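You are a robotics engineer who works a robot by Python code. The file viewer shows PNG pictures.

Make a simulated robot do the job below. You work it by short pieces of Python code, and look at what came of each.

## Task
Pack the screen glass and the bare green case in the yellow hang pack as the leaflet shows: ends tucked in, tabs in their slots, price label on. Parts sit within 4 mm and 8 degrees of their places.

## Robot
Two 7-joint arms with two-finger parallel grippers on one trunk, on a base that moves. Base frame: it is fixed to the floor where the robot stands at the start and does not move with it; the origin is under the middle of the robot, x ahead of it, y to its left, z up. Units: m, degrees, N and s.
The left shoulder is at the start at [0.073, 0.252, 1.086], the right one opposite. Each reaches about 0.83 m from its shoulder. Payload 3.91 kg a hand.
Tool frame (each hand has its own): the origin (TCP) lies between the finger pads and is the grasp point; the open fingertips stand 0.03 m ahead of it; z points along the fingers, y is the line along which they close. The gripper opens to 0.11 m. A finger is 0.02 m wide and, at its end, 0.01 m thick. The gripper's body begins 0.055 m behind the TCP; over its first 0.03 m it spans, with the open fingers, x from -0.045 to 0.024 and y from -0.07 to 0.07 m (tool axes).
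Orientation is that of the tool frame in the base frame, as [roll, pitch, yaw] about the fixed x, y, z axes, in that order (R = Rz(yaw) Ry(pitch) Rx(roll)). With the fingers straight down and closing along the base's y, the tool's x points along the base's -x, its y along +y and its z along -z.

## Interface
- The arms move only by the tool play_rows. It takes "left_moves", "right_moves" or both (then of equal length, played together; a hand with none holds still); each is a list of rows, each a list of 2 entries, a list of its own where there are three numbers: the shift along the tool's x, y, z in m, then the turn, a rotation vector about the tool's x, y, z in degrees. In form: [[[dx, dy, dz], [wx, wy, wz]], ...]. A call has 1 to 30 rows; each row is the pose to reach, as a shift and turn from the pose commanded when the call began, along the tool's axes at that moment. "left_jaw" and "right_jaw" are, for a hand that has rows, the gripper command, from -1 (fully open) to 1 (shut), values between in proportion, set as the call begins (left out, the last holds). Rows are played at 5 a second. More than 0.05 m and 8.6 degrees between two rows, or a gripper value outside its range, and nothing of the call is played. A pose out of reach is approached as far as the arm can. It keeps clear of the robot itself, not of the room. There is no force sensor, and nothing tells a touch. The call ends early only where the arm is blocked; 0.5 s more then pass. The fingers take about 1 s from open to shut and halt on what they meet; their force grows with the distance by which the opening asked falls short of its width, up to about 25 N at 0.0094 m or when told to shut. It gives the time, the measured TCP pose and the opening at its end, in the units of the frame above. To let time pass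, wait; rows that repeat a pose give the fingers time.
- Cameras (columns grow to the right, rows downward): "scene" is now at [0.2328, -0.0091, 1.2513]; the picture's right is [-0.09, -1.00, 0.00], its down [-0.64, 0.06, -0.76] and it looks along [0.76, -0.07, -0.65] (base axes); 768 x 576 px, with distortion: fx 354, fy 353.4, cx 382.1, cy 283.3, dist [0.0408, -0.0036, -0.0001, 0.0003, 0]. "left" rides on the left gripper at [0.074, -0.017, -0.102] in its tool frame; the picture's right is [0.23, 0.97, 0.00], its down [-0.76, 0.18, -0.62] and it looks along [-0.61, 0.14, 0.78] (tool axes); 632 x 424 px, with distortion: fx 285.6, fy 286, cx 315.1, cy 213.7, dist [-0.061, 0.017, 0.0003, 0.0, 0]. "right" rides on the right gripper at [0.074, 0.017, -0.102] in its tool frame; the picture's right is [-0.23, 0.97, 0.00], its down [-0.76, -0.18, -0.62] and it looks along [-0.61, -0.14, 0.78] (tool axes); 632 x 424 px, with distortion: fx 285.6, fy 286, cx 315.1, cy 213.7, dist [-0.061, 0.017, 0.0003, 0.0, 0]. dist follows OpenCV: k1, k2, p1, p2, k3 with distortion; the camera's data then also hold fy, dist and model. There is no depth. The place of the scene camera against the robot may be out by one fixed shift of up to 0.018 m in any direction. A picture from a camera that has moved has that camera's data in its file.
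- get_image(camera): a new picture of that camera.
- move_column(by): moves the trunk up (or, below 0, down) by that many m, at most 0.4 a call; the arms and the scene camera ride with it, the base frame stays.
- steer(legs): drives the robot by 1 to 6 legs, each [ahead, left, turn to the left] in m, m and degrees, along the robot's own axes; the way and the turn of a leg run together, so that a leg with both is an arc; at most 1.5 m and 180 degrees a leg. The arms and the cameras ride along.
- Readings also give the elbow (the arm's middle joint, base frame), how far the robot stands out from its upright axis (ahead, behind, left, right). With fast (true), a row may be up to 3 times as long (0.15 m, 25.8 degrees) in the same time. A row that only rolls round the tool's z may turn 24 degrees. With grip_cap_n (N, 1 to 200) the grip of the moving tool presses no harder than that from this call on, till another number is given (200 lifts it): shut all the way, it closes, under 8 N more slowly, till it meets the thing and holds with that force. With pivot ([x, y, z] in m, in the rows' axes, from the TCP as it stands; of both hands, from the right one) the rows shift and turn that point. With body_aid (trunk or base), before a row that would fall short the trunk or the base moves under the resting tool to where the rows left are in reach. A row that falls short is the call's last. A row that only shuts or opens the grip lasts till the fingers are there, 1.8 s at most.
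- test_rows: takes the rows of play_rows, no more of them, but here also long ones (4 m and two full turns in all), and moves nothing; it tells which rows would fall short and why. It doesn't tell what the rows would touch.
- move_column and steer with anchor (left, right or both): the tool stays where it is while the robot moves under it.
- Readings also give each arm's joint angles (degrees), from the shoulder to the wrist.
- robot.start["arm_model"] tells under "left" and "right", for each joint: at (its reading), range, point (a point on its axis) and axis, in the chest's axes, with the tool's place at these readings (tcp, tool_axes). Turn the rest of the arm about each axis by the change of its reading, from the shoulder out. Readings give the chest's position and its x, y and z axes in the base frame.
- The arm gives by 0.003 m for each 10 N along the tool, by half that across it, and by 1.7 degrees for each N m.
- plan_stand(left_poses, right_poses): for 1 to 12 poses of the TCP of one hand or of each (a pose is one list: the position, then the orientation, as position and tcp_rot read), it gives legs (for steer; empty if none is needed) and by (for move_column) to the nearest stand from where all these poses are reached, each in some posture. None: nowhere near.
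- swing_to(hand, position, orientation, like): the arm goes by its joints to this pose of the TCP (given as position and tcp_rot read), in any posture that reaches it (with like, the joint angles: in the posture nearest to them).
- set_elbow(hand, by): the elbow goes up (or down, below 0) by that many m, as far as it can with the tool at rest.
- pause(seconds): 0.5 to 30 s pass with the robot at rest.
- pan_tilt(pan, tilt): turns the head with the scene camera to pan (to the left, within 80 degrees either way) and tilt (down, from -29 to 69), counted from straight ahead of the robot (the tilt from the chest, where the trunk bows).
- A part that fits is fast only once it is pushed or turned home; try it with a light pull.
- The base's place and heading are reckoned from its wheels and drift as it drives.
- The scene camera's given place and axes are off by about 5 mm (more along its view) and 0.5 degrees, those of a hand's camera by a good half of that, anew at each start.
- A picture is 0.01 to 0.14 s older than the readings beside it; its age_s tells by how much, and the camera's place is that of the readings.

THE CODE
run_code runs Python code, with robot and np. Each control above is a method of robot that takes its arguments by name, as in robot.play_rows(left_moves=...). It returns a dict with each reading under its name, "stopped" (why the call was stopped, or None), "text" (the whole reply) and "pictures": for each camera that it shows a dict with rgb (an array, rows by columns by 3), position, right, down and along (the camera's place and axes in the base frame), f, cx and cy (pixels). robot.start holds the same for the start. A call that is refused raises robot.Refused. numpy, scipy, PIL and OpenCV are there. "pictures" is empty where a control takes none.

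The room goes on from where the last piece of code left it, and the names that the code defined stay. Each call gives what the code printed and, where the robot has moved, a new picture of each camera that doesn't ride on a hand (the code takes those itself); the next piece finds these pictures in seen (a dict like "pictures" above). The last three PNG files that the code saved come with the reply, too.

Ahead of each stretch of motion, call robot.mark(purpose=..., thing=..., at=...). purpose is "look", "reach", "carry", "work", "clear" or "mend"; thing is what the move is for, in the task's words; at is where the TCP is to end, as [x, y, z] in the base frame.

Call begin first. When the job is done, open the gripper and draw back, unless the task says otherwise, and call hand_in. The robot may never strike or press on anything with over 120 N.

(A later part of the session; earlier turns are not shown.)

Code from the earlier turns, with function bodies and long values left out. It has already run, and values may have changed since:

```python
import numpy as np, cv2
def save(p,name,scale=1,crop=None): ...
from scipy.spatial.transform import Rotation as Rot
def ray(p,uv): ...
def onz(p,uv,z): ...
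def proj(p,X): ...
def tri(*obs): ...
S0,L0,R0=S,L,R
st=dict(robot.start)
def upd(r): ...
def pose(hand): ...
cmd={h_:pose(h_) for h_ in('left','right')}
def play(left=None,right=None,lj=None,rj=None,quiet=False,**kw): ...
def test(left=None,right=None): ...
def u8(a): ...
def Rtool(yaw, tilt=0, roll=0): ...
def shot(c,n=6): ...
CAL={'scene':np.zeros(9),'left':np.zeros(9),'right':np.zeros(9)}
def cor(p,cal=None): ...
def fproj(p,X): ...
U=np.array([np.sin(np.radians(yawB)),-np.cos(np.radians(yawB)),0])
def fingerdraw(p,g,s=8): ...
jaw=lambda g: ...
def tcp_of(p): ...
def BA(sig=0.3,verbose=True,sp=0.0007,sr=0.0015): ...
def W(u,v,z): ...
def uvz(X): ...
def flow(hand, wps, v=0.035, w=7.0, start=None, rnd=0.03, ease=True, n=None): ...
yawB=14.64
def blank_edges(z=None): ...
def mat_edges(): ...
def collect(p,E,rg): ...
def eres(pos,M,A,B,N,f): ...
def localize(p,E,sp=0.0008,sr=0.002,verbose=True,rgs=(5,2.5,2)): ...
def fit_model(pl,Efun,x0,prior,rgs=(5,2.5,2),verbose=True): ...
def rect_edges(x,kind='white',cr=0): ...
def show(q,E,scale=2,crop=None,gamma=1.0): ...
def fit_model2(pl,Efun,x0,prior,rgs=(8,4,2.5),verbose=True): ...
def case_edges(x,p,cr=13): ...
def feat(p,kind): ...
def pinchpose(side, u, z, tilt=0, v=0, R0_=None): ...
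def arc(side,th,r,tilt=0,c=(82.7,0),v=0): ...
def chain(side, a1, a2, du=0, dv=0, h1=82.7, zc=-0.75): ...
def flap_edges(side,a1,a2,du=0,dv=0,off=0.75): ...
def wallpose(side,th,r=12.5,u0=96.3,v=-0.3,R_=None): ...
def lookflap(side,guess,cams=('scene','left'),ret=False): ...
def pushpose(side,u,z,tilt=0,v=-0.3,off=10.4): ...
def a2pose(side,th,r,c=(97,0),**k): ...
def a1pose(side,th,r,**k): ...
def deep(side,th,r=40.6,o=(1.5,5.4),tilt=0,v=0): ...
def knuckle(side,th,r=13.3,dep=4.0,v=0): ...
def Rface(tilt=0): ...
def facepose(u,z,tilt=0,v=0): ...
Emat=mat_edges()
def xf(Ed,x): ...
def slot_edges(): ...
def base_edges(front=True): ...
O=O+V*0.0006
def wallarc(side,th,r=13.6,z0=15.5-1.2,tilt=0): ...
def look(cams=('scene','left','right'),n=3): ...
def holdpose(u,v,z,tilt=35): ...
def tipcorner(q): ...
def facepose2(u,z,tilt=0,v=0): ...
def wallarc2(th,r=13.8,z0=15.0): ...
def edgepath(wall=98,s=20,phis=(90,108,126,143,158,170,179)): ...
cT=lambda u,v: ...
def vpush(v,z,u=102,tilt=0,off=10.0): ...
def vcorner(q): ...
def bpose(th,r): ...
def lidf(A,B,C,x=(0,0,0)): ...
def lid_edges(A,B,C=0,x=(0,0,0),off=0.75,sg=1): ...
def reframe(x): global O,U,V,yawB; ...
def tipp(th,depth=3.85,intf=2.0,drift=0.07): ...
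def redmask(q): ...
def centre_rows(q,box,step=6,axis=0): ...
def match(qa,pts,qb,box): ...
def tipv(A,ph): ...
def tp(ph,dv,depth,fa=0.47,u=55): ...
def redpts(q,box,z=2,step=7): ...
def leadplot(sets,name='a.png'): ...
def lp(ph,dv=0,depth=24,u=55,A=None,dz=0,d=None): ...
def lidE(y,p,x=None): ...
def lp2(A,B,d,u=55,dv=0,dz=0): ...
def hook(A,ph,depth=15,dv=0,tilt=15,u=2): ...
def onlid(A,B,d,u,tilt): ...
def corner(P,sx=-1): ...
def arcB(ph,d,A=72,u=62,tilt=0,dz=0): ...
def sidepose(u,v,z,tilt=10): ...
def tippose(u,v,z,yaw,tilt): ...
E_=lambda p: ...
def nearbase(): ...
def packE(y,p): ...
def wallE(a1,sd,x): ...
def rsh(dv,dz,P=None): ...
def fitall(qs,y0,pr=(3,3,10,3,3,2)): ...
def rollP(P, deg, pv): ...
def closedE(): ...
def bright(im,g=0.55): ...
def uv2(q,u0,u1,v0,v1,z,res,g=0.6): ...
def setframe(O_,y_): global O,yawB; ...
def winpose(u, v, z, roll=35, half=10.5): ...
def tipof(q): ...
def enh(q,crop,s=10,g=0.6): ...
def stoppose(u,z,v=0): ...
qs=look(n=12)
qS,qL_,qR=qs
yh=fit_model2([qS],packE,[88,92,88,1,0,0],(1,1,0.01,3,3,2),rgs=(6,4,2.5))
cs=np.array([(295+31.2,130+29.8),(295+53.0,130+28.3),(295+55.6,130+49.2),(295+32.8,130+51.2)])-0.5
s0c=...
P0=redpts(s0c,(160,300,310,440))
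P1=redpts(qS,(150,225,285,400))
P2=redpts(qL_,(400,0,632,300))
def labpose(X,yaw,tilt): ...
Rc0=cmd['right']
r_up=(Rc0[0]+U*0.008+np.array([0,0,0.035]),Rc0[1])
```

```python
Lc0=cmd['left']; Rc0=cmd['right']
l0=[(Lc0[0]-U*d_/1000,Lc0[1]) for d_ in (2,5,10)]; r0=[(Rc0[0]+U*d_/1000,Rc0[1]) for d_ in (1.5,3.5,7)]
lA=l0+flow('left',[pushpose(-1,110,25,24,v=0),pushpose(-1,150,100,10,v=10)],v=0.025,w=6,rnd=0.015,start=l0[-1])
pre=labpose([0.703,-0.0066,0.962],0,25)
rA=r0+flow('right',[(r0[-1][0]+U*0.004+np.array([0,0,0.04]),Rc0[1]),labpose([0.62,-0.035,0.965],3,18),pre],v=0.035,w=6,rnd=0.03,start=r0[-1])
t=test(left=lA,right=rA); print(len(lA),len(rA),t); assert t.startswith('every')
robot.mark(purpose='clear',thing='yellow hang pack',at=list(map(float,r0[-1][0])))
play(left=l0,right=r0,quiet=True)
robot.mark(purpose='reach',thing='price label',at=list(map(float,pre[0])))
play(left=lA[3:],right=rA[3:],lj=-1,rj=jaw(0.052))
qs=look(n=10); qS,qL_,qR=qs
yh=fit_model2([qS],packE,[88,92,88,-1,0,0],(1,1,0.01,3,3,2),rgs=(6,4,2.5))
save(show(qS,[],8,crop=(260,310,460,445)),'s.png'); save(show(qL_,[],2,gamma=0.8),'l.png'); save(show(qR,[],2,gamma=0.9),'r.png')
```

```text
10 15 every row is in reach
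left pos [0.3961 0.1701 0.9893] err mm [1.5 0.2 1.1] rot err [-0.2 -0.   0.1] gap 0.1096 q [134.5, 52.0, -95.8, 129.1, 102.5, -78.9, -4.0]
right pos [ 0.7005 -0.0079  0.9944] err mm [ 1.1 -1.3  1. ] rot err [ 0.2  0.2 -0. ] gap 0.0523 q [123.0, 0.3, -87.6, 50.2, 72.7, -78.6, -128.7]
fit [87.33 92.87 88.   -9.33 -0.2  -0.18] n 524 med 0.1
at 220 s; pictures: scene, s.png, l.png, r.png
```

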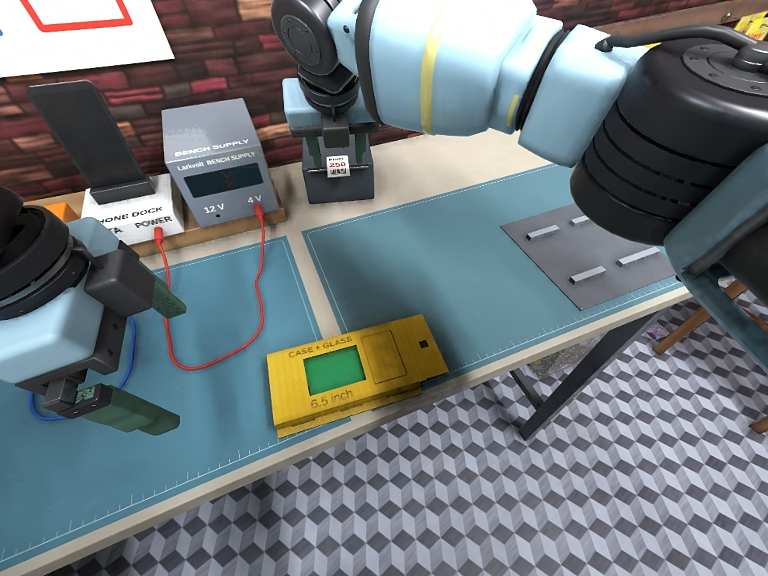

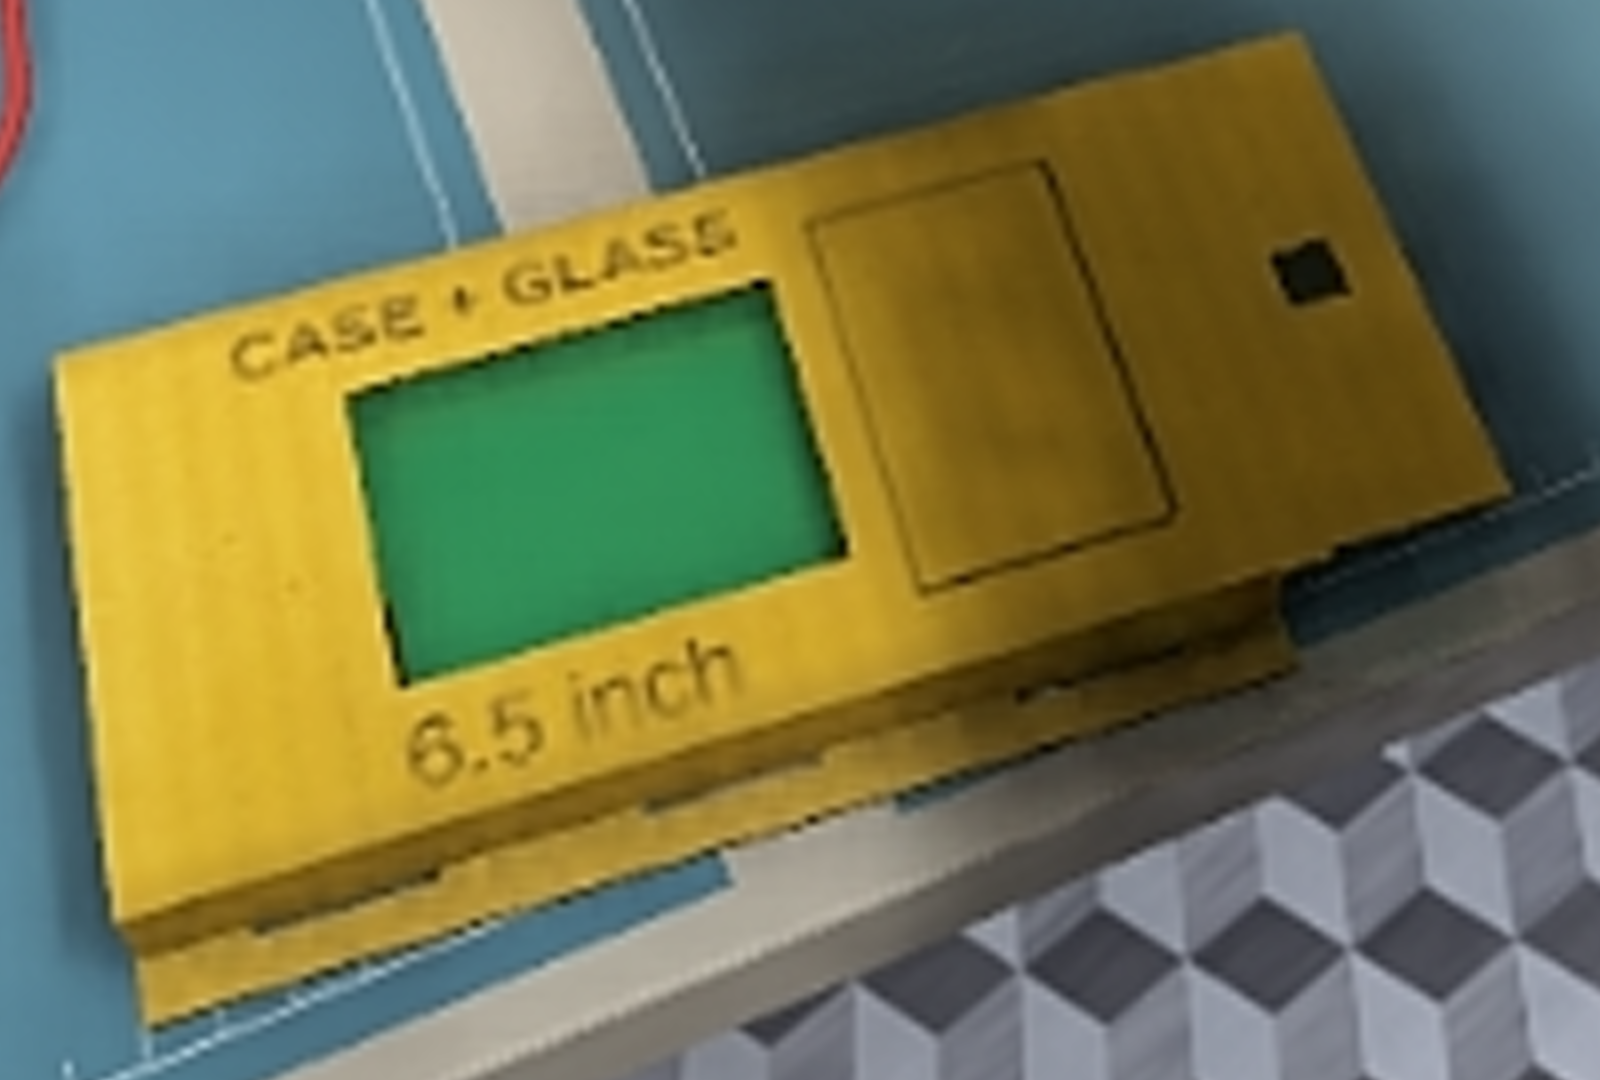

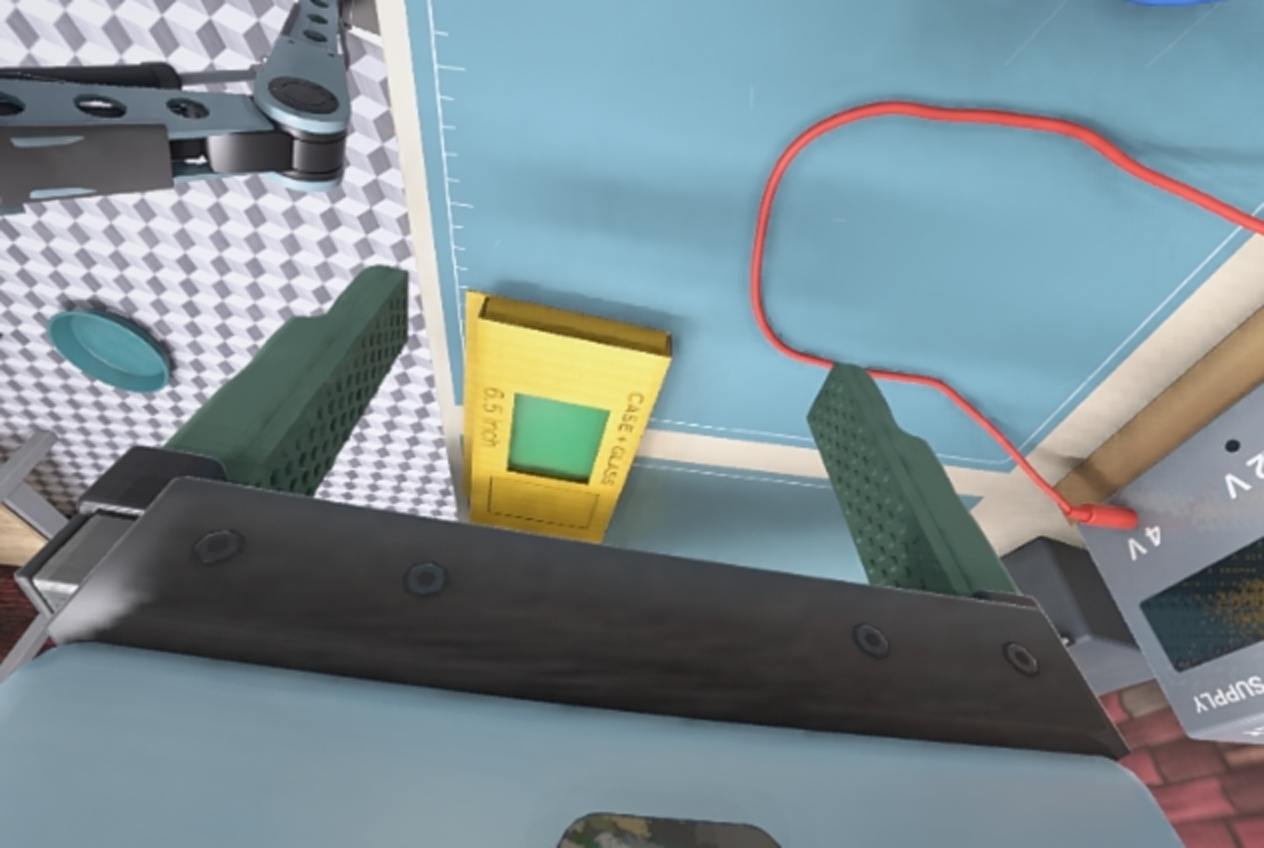

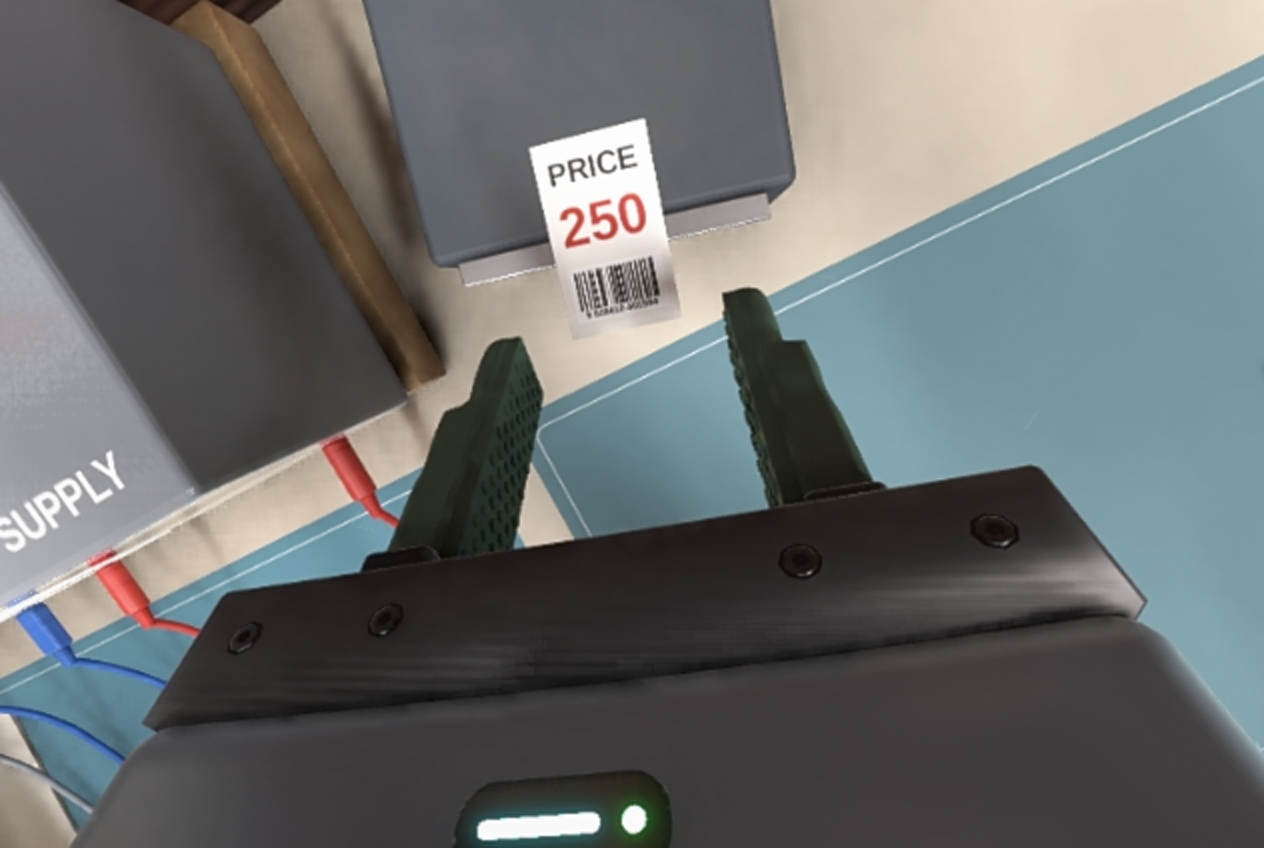

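```python
import inspect
if not globals().get('_rf_done'): reframe(yh[3:]); _rf_done=True
print(O,yawB)
qS,qL_,qR=qs
print([q['cam'] for q in qs])
save(u8(qR['rgb']),'r.png',2)
lp=proj(qS,[[0.75,-0.0066,0.932]])[0]; print(lp)
x0,y0=int(lp[0])-50,int(lp[1])-45
save(u8(qS['rgb']),'s.png',9,(x0,y0,x0+100,y0+90)); print(x0,y0)
save(u8(qS['rgb']),'s2.png',1.5)
```

```text
[0.41   0.0142 0.8617] 9.218383547039762
['scene', 'left', 'right']
[337.3867 165.277 ]
287 120
at 220 s; pictures: r.png, s.png, s2.png
```

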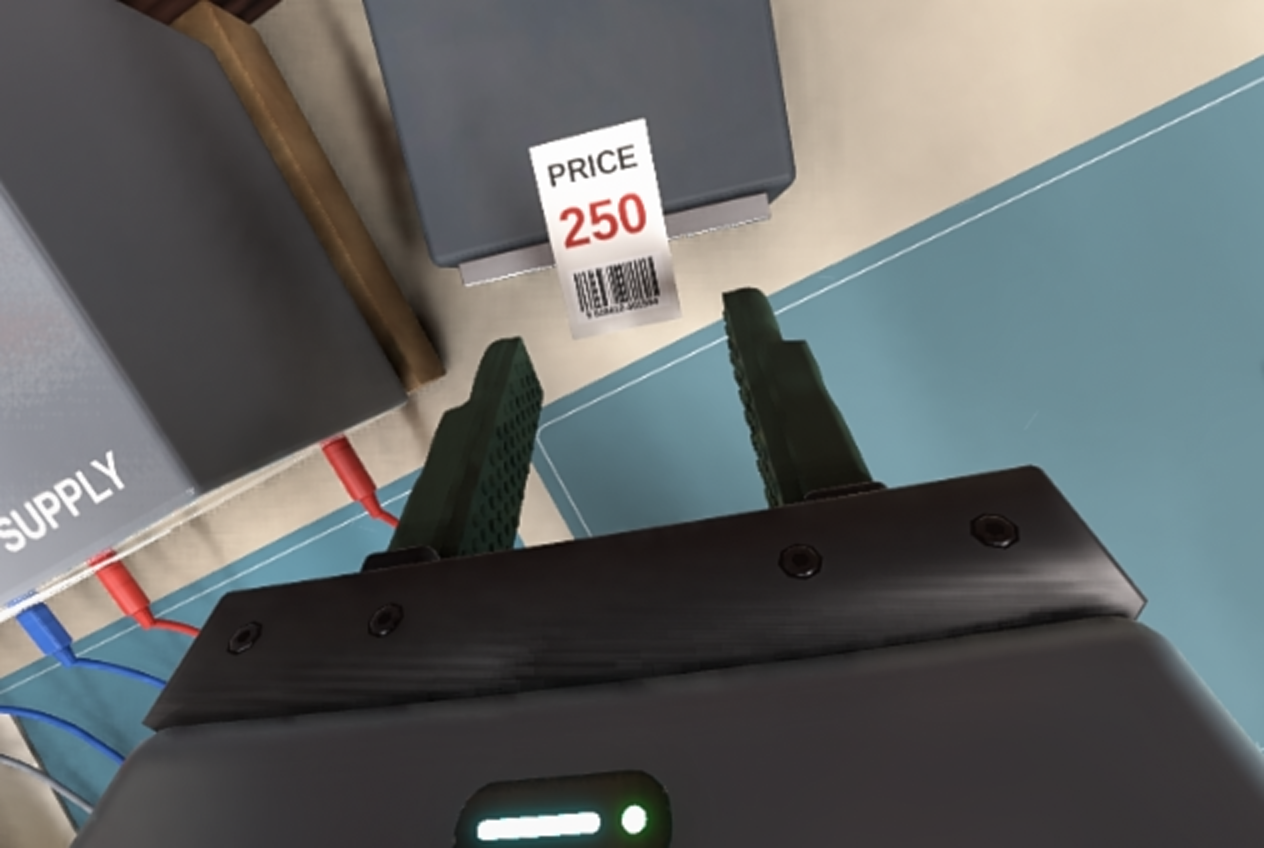

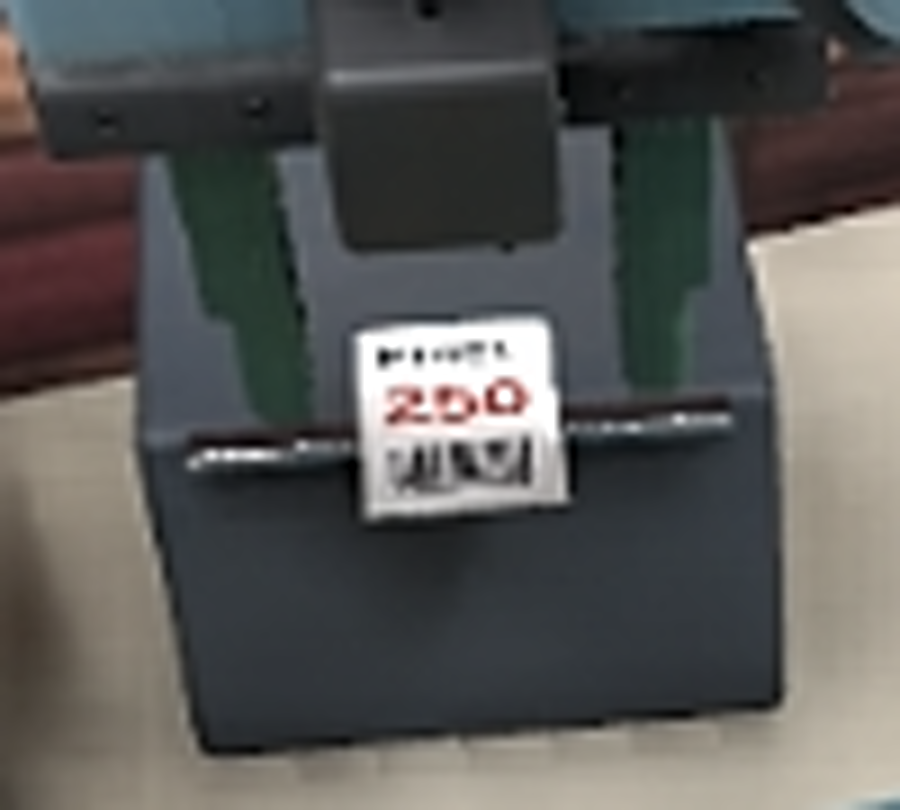

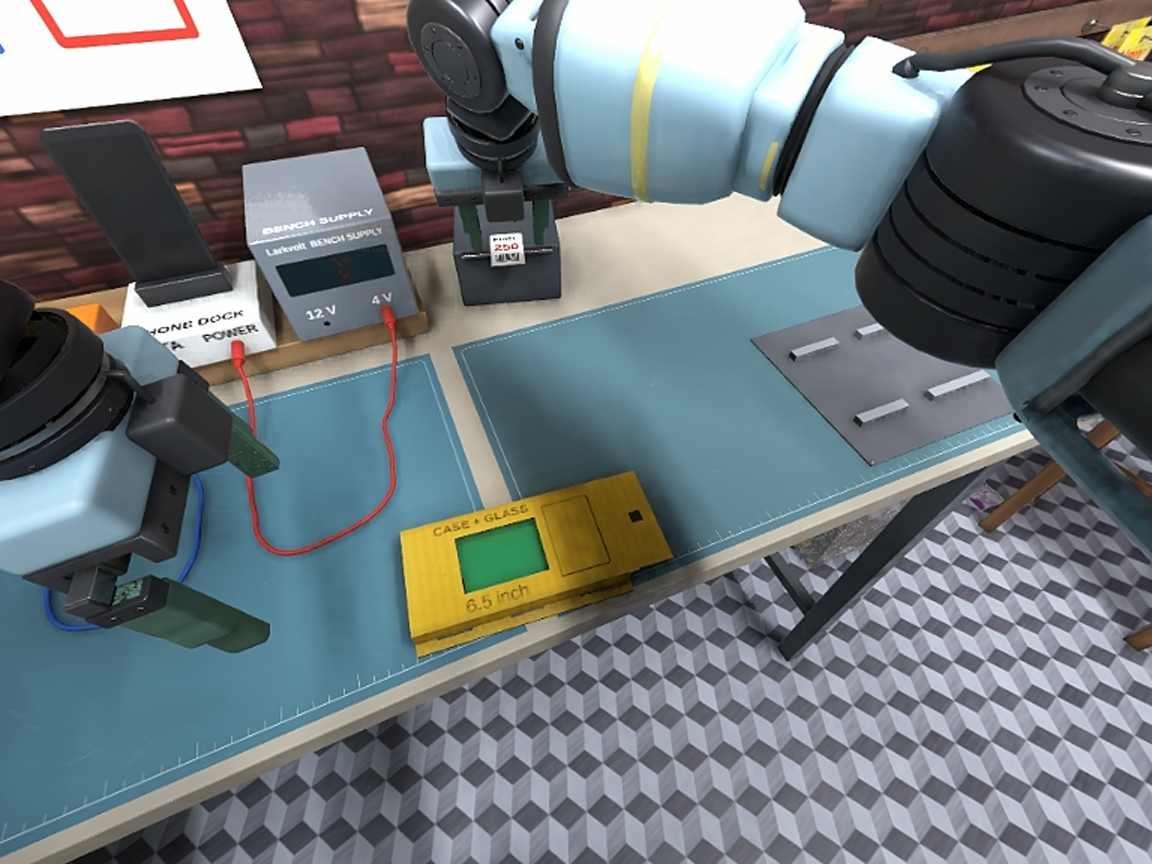

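```python
save(u8(qR['rgb']),'r.png',8,(250,50,360,180))
cR=np.array([(264.6,73.6),(322.3,58.9),(340.3,158.4),(287.3,168.7)])
cS=(np.array([(355,325),(552,315),(571,505),(365,521)])+.5)/9-.5+[287,120]
for a,b in zip(cR,cS): print(tri((qR,a),(qS,b)))
from scipy.optimize import least_squares
def labcorn(x,L=0.060,Wd=0.036):
    R_=Rot.from_euler('xyz',x[3:6],degrees=True).as_matrix()
    return np.array(x[:3])+np.array([[L/2,Wd/2,0],[L/2,-Wd/2,0],[-L/2,-Wd/2,0],[-L/2,Wd/2,0]])@R_.T
r=least_squares(lambda x:(proj(qR,labcorn(x))-cR).ravel(),[0.75,-0.006,0.934,0,0,0]);print(r.x,r.fun.round(2))
r=least_squares(lambda x:(proj(qR,labcorn([*x[:3],0,0,x[3]]))-cR).ravel(),[0.75,-0.006,0.934,0]);print(r.x,r.fun.round(2))
print(tipof(qR)[0],pose('right')[0], Rot.from_matrix(tipof(qR)[1]@pose('right')[1].T).as_rotvec(degrees=True))
qR0=cor(shot('right',4))
r=least_squares(lambda x:(proj(qR0,labcorn([*x[:3],0,0,x[3]]))-cR).ravel(),[0.75,-0.006,0.934,0]);print('kin',r.x,r.fun.round(2))
r=least_squares(lambda x:(proj(qR0,labcorn(x))-cR).ravel(),[0.75,-0.006,0.934,0,0,0]);print(r.x,r.fun.round(2))
```

```text
(array([0.7733, 0.0104, 0.937 ]), array([0.0002, 0.0002]))
(array([ 0.7731, -0.0259,  0.9362]), array([0.0004, 0.0004]))
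(array([ 0.7137, -0.0247,  0.9344]), array([0.0002, 0.0002]))
(array([0.7144, 0.0111, 0.934 ]), array([0.0005, 0.0005]))
[ 0.7436 -0.007   0.9328 -1.3551 -5.4237 -0.9287] [ 0.03 -0.14 -0.13  0.1   0.09  0.06  0.02 -0.03]
[ 0.744  -0.0071  0.9335 -0.4838] [ 0.45 -0.03 -0.25  0.11  0.45 -0.42 -0.66  0.35]
[ 0.6981 -0.0097  0.9938] [ 0.7005 -0.0079  0.9944] [-0.0175  0.0167 -0.0138]
kin [ 0.7436 -0.0053  0.9335 -0.3321] [ 0.45 -0.03 -0.25  0.11  0.45 -0.42 -0.66  0.35]
[ 0.7432 -0.0052  0.9328 -1.3519 -5.4125 -0.7763] [ 0.03 -0.14 -0.13  0.1   0.09  0.06  0.02 -0.03]
at 220 s; pictures: r.png
```

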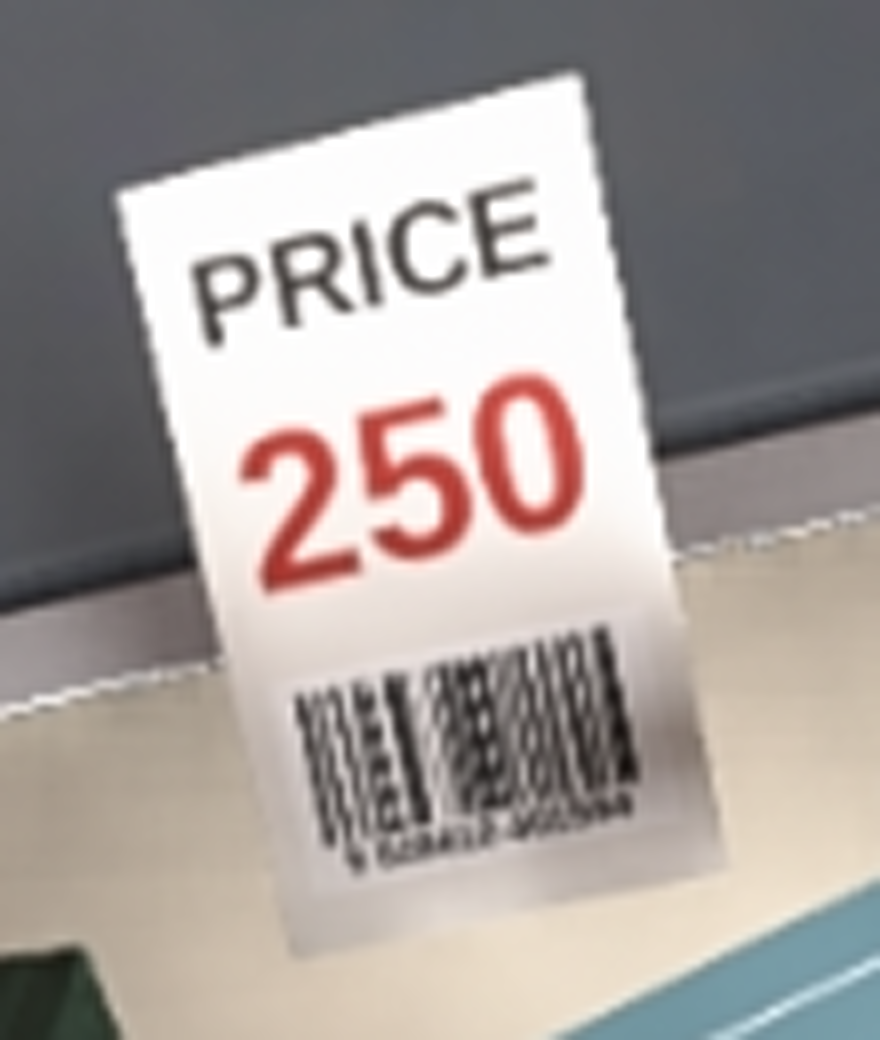

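```python
from scipy.ndimage import map_coordinates
qq=shot('right',16); img=np.array(qq['rgb'],float)
def subedge(p0,p1,n=40,half=3.0):
    p0,p1=np.array(p0),np.array(p1);d=(p1-p0)/np.linalg.norm(p1-p0);nrm=np.array([-d[1],d[0]])
    out=[]
    for t in np.linspace(0.03,0.97,n):
        c=p0+t*(p1-p0);s=np.arange(-half,half+.01,0.1)
        pr=np.mean([np.stack([map_coordinates(img[...,k],[(c+d*e)[1]+s*nrm[1],(c+d*e)[0]+s*nrm[0]],order=3) for k in range(3)],1) for e in(-.7,0,.7)],0)
        g=np.linalg.norm(np.gradient(pr,axis=0),axis=1); i=np.argmax(g[5:-5])+5
        w=g[max(i-8,0):i+9]**3; si=(s[max(i-8,0):i+9]*w).sum()/w.sum()
        out.append([*(c+si*nrm),g[i],si])
    return np.array(out)
eL=subedge(cR[0],cR[3]);eR=subedge(cR[1],cR[2])
print(np.c_[eL[:,3],eL[:,2],eR[:,3],eR[:,2]].round(2))
# profile: intersect with vertical planes of the side edges
def onplane(q,uv,p0,nrm):
    d=ray(q,uv);o=np.array(q['position']);return o+d*(((p0-o)@nrm)/(d@nrm))[:,None]
c0=np.array(qR['position']);print('cam',c0)
```

```text
[[ 0.62 18.07  0.34 20.97]
 [ 0.71 18.11  0.14 17.28]
 [ 0.81 21.83  0.38 18.04]
 [ 0.59 24.07  0.37 17.44]
 [ 0.77 21.5   0.33 17.45]
 [ 0.61 23.79  0.39 20.8 ]
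 [ 0.58 19.09  0.3  19.31]
 [ 0.7  19.32  0.33 24.87]
 [ 0.72 17.51  0.15 20.14]
 [ 0.81 19.29  0.21 26.45]
 [ 0.98 19.9  -0.13 20.8 ]
 [ 0.86 25.07  0.11 25.3 ]
 [ 0.81 21.75 -0.11 18.63]
 [ 0.85 24.58  0.02 20.79]
 [ 0.74 20.97 -0.1  17.17]
 [ 0.87 19.29 -0.05 18.09]
 [ 0.82 18.17 -0.01 17.89]
 [ 1.   19.03  0.09 18.03]
 [ 1.03 20.18  0.02 24.17]
 [ 1.11 21.51 -0.01 18.22]
 [ 0.89 18.42 -0.   20.12]
 [ 1.02 15.08 -0.11 15.22]
 [ 0.89 17.13 -0.12 20.54]
 [ 0.97 12.77 -0.05 14.4 ]
 [ 1.76  7.76 -0.23 10.54]
 [ 0.74  4.17 -0.03  8.34]
 [ 0.95  3.67 -0.27  6.04]
 [ 0.88  2.98 -0.57  3.34]
 [ 0.91  2.51 -0.41  0.89]
 [ 0.7   2.2  -0.71  0.97]
 [ 0.46  1.43 -0.2   2.17]
 [ 0.67  2.08 -0.15  4.64]
 [ 0.44  1.53 -0.02  6.87]
 [ 0.39  0.9  -0.16  9.32]
 [ 0.41  0.85 -0.1  10.41]
 [ 0.27  0.65 -0.35  9.41]
 [ 1.58  0.94 -0.18  9.35]
 [ 1.91  1.12 -0.52  8.51]
 [ 1.72  2.06 -0.29  6.83]
 [ 1.63  1.88 -0.47  3.14]]
cam [ 0.7244 -0.0286  1.1193]
at 220 s; pictures: none, as the robot has not moved
```

```python
print('cmd',cmd['right'][0],'pose',pose('right')[0],'vision',tipof(qR)[0],CAL['right'])
print(Rot.from_matrix(tipof(qR)[1]@cmd['right'][1].T).as_rotvec(degrees=True))
bS=(np.array([(190,462),(733,420)])+.5)/9-.5+[287,120]
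bR=(np.array([(464,286),(771,217)])+.5)/2-.5
for a,b in zip(bR,bS): print(tri((qR,a),(qS,b)))
print(onz(qR,bR,0.934))
# check finger model in the picture
def fingE(P,g):
    E=[]
    for s in(1,-1):
        pts=[P[0]+P[1]@np.array([a,s*g/2,b]) for a,b in((-0.01,-0.01),(-0.01,0.03),(0.01,0.03),(0.01,-0.01))]
        E+=[(a,b) for a,b in zip(pts,pts[1:])]
    return E
g=st['right_finger_gap'];print(g)
save(show(qR,fingE(tipof(qR),g),4,(200,40,460,290)),'r.png')
```

```text
cmd [ 0.6994 -0.0066  0.9934] pose [ 0.7005 -0.0079  0.9944] vision [ 0.6981 -0.0097  0.9938] [ 0.0009 -0.0016 -0.0025 -0.0013  0.0012  0.0029  0.      0.      0.    ]
[ 0.1641  0.2165 -0.0297]
(array([0.7385, 0.0427, 0.9333]), array([0.0004, 0.0004]))
(array([ 0.7377, -0.0569,  0.9334]), array([0.0002, 0.0002]))
[[ 0.7385  0.0428  0.934 ]
 [ 0.7377 -0.0571  0.934 ]]
0.0523
at 220 s; pictures: r.png
```

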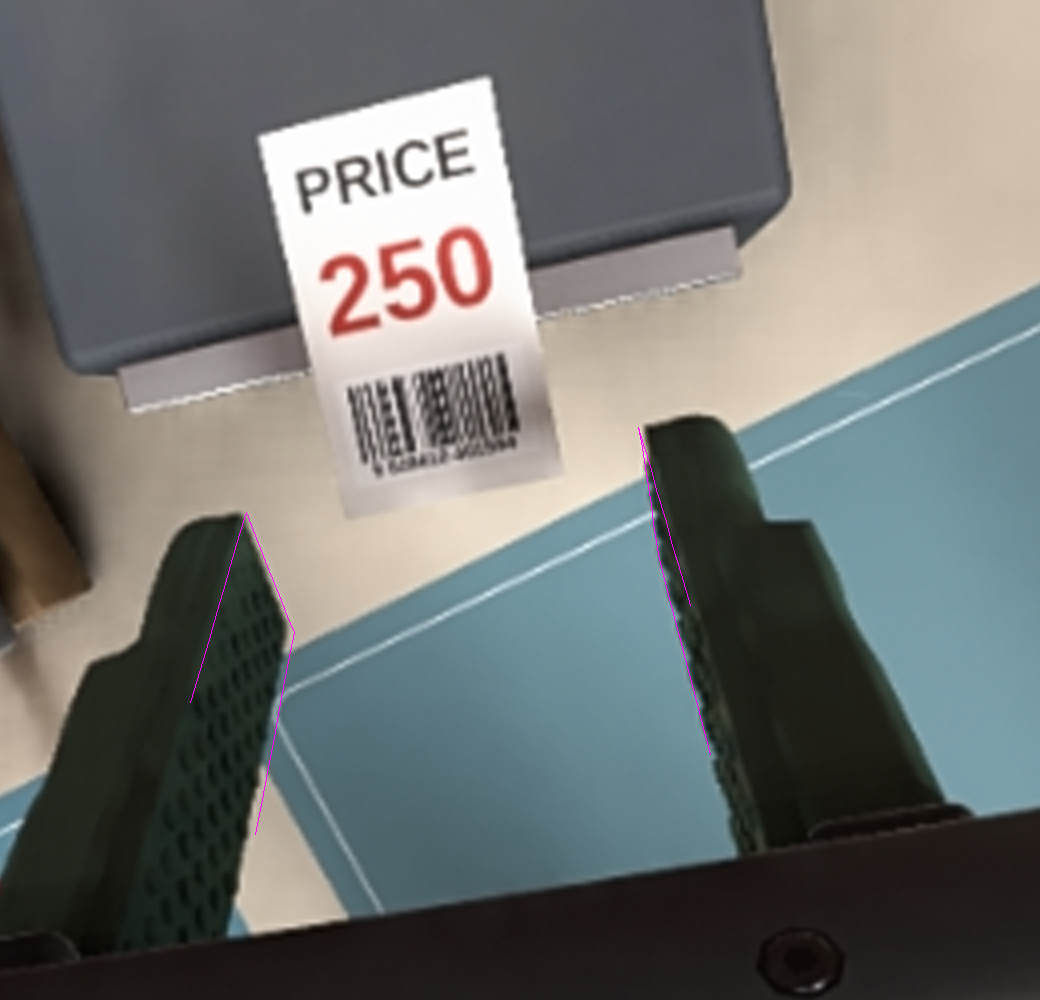

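```python
G=labpose([0.7190,-0.0042,0.9256],-0.4,25)
robot.mark(purpose='reach',thing='price label',at=list(G[0]))
play(right=flow('right',[G],v=0.012),rj=jaw(0.046))
qS,qR=look(('scene','right'),n=4)
P=tipof(qR);print('low corner',P[0]+P[1]@[-0.01,0,0.03],'front',P[0]+P[1]@[0.01,0,0.03])
save(show(qR,fingE(P,st['right_finger_gap']),4,(200,40,460,290)),'r.png')
save(u8(qS['rgb']),'s.png',9,(287,120,387,210))
```

```text
right pos [ 0.7153 -0.0046  0.9563] err mm [-0.1 -0.4 -0.7] rot err [ 0.2  0.2 -0.1] gap 0.0459 q [119.4, -3.4, -88.1, 42.0, 71.1, -74.6, -131.9]
low corner [ 0.7171 -0.0064  0.9248] front [ 0.7352 -0.0065  0.9332]
at 221 s; pictures: scene, r.png, s.png
```

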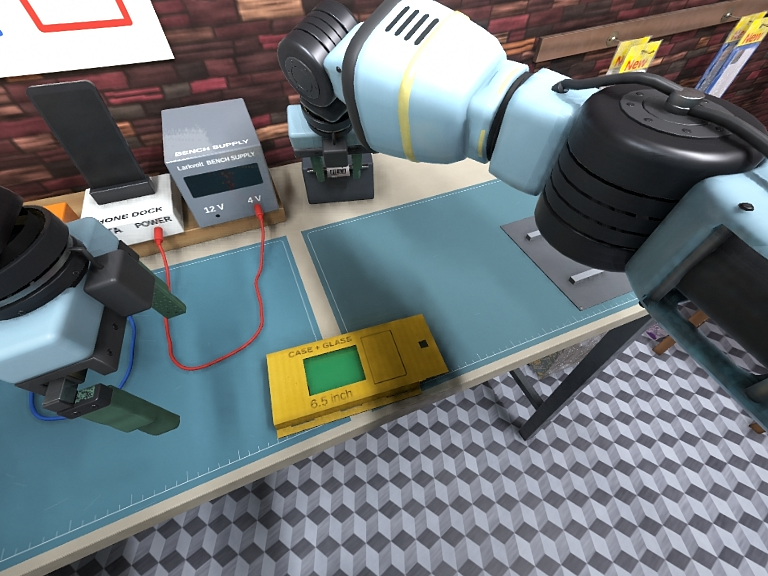

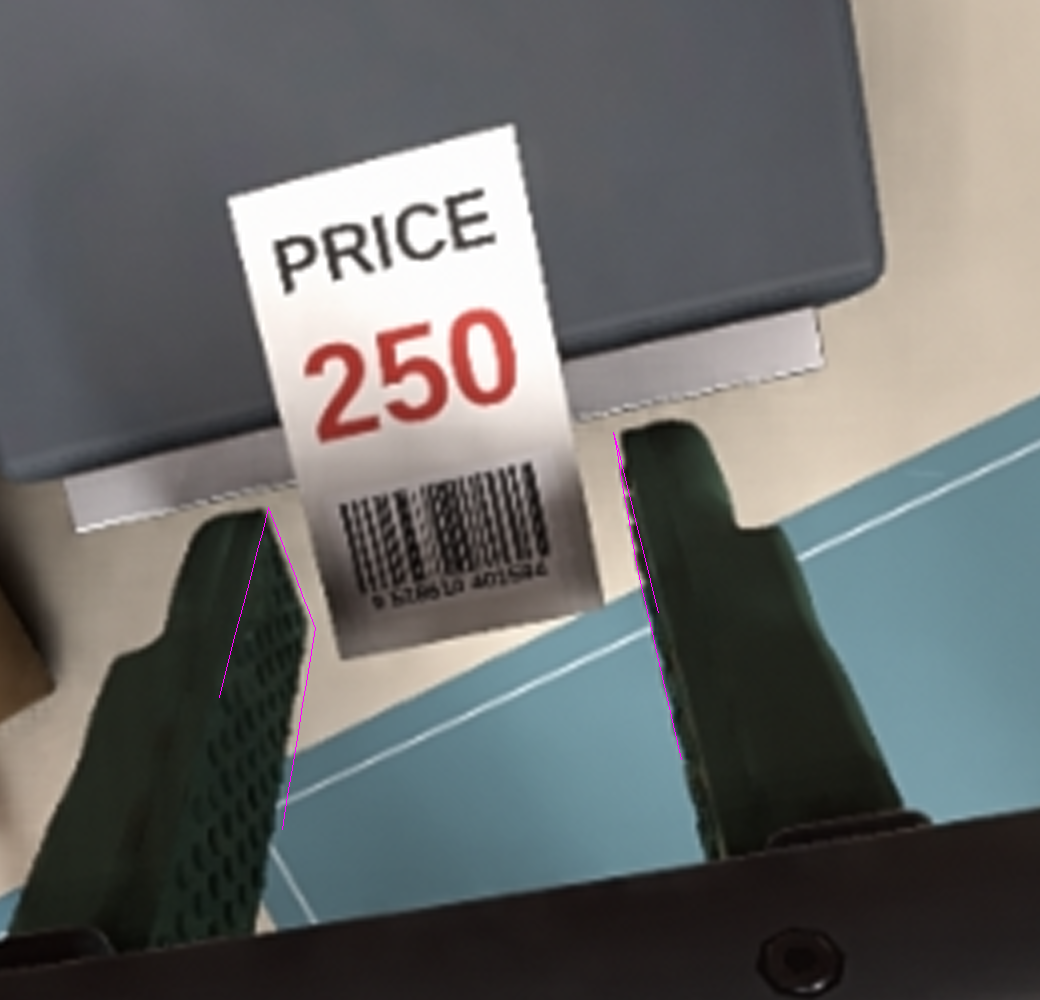

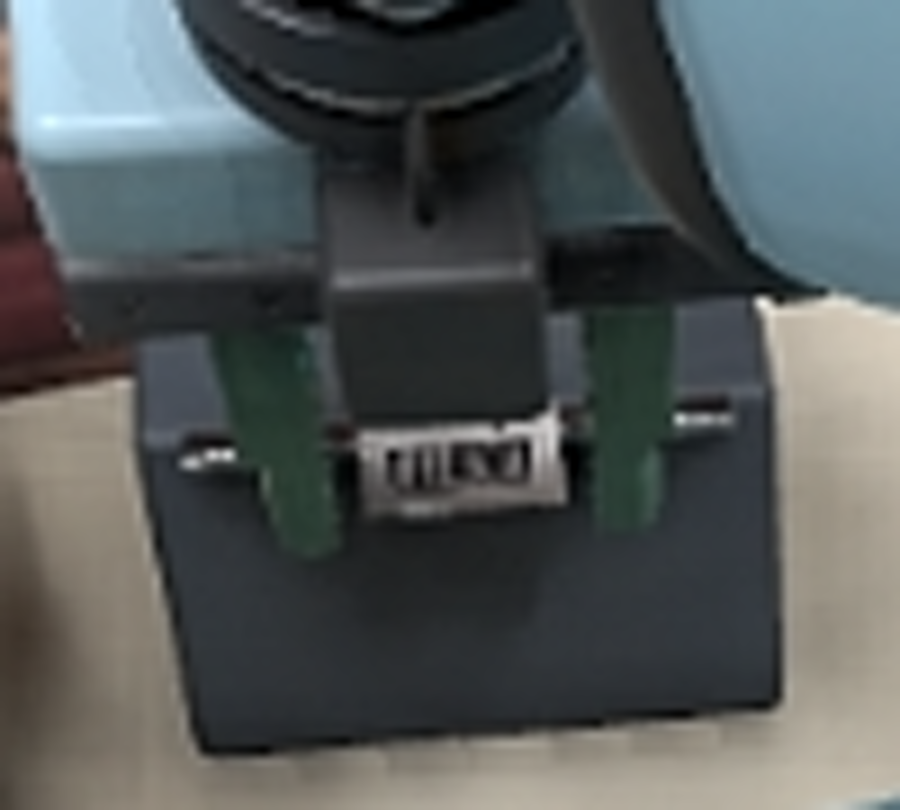

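```python
play(rj=jaw(0.0325),grip_cap_n=5)
qS,qR=look(('scene','right'),n=4)
P=tipof(qR);print('low corner',P[0]+P[1]@[-0.01,0,0.03],'front',P[0]+P[1]@[0.01,0,0.03])
save(show(qR,[],4,(200,40,460,290)),'r.png')
save(u8(qS['rgb']),'s.png',9,(287,120,387,210))
```

```text
low corner [ 0.7168 -0.0057  0.9248] front [ 0.735  -0.0059  0.9332]
at 222 s; pictures: scene, r.png, s.png
```

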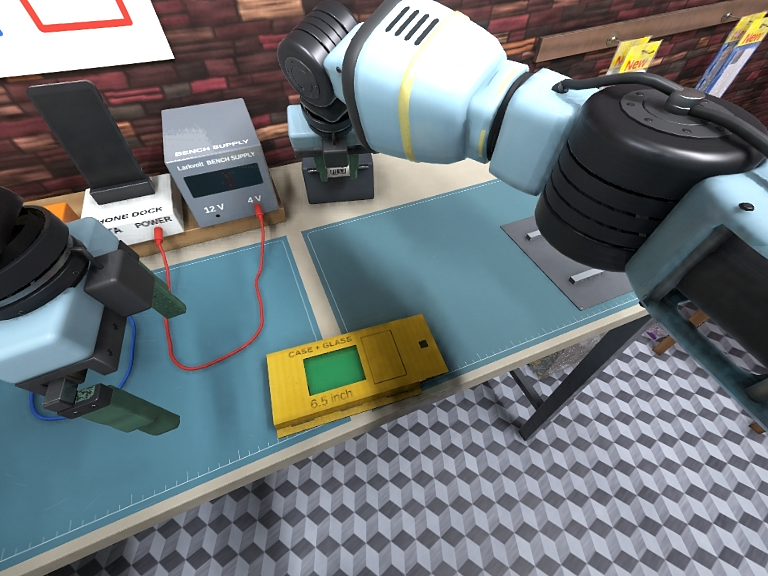

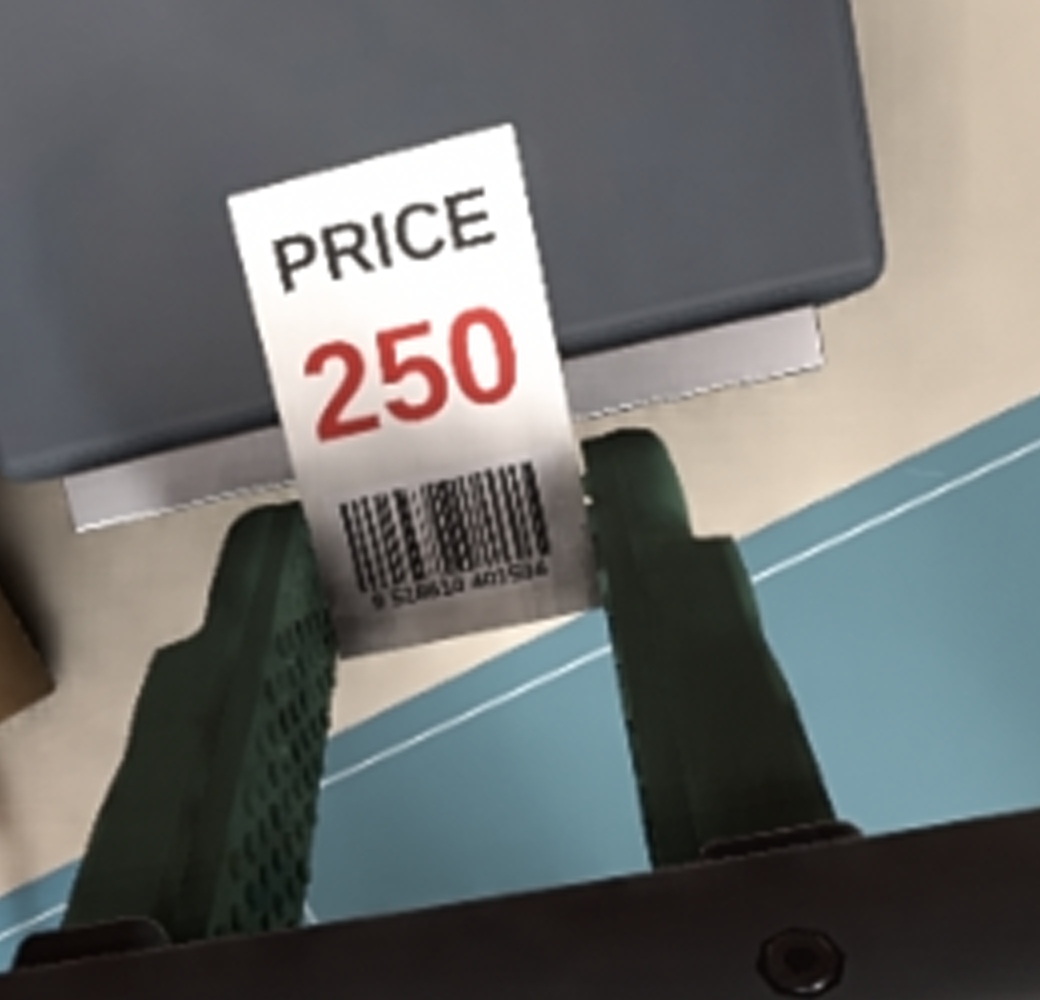

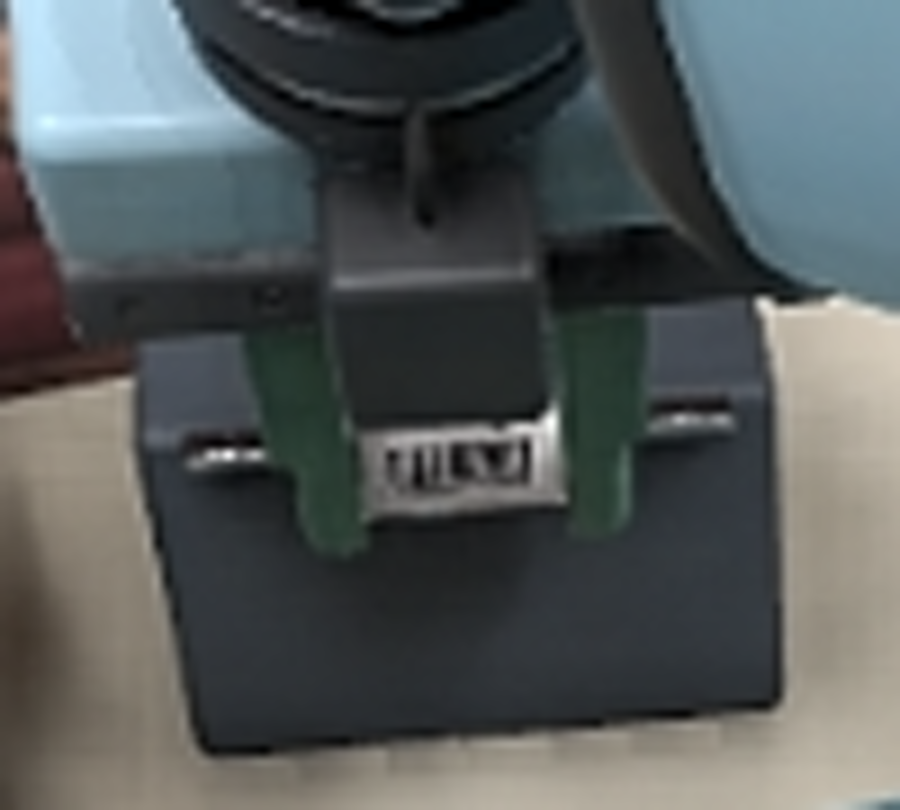

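```python
print(st['right_finger_gap'],st.keys())
save(u8(qR['rgb']),'r.png',9,(265,135,375,225))
```

```text
0.0357 dict_keys(['stopped', 'text', 'time', 'left_position', 'left_tcp_rot', 'left_finger_gap', 'left_joint angles', 'left_elbow', 'right_position', 'right_tcp_rot', 'right_finger_gap', 'right_joint angles', 'right_elbow', 'trunk travel left (down, up)', 'robot x, y, heading', 'stands out', 'chest position', 'chest axes', 'head pan, tilt', 'pictures', 'arm_model', "left joints allow a turn about the tool's z of", "right joints allow a turn about the tool's z of", 'right hand out of reach, approached as far as the arm can'])
at 222 s; pictures: r.png
```

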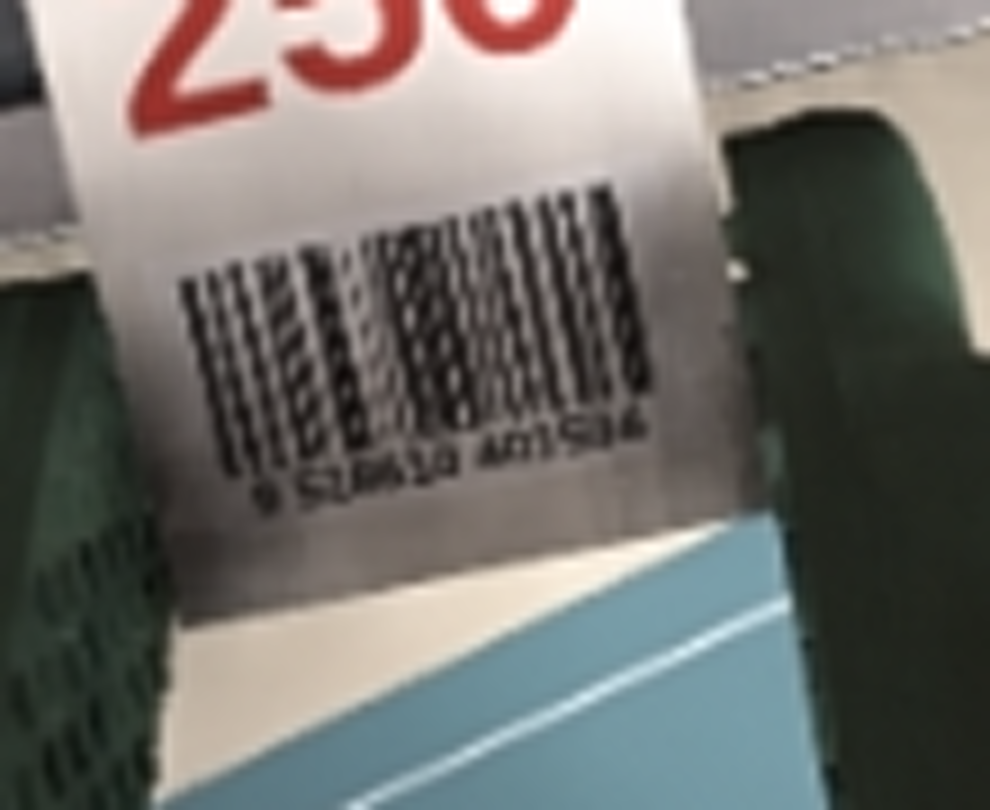

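```python
G1=labpose([0.7190-0.016,-0.0042,0.9256+0.020],-0.4,25)
robot.mark(purpose='carry',thing='price label',at=list(G1[0]))
play(right=flow('right',[G1],v=0.005),grip_cap_n=6)
qS,qR=look(('scene','right'),n=4)
P=tipof(qR);print('low corner',P[0]+P[1]@[-0.01,0,0.03],'front',P[0]+P[1]@[0.01,0,0.03])
save(show(qR,[],4,(200,40,460,290)),'r.png')
save(u8(qS['rgb']),'s.png',9,(287,120,387,210))
```

```text
right pos [ 0.6987 -0.0062  0.9757] err mm [-0.7 -2.  -1.3] rot err [ 0.2  0.2 -0.1] gap 0.0357 q [121.1, 0.0, -87.4, 50.1, 70.9, -77.8, -127.8]
low corner [ 0.7018 -0.0074  0.9457] front [ 0.7199 -0.0076  0.9541]
at 224 s; pictures: scene, r.png, s.png
```

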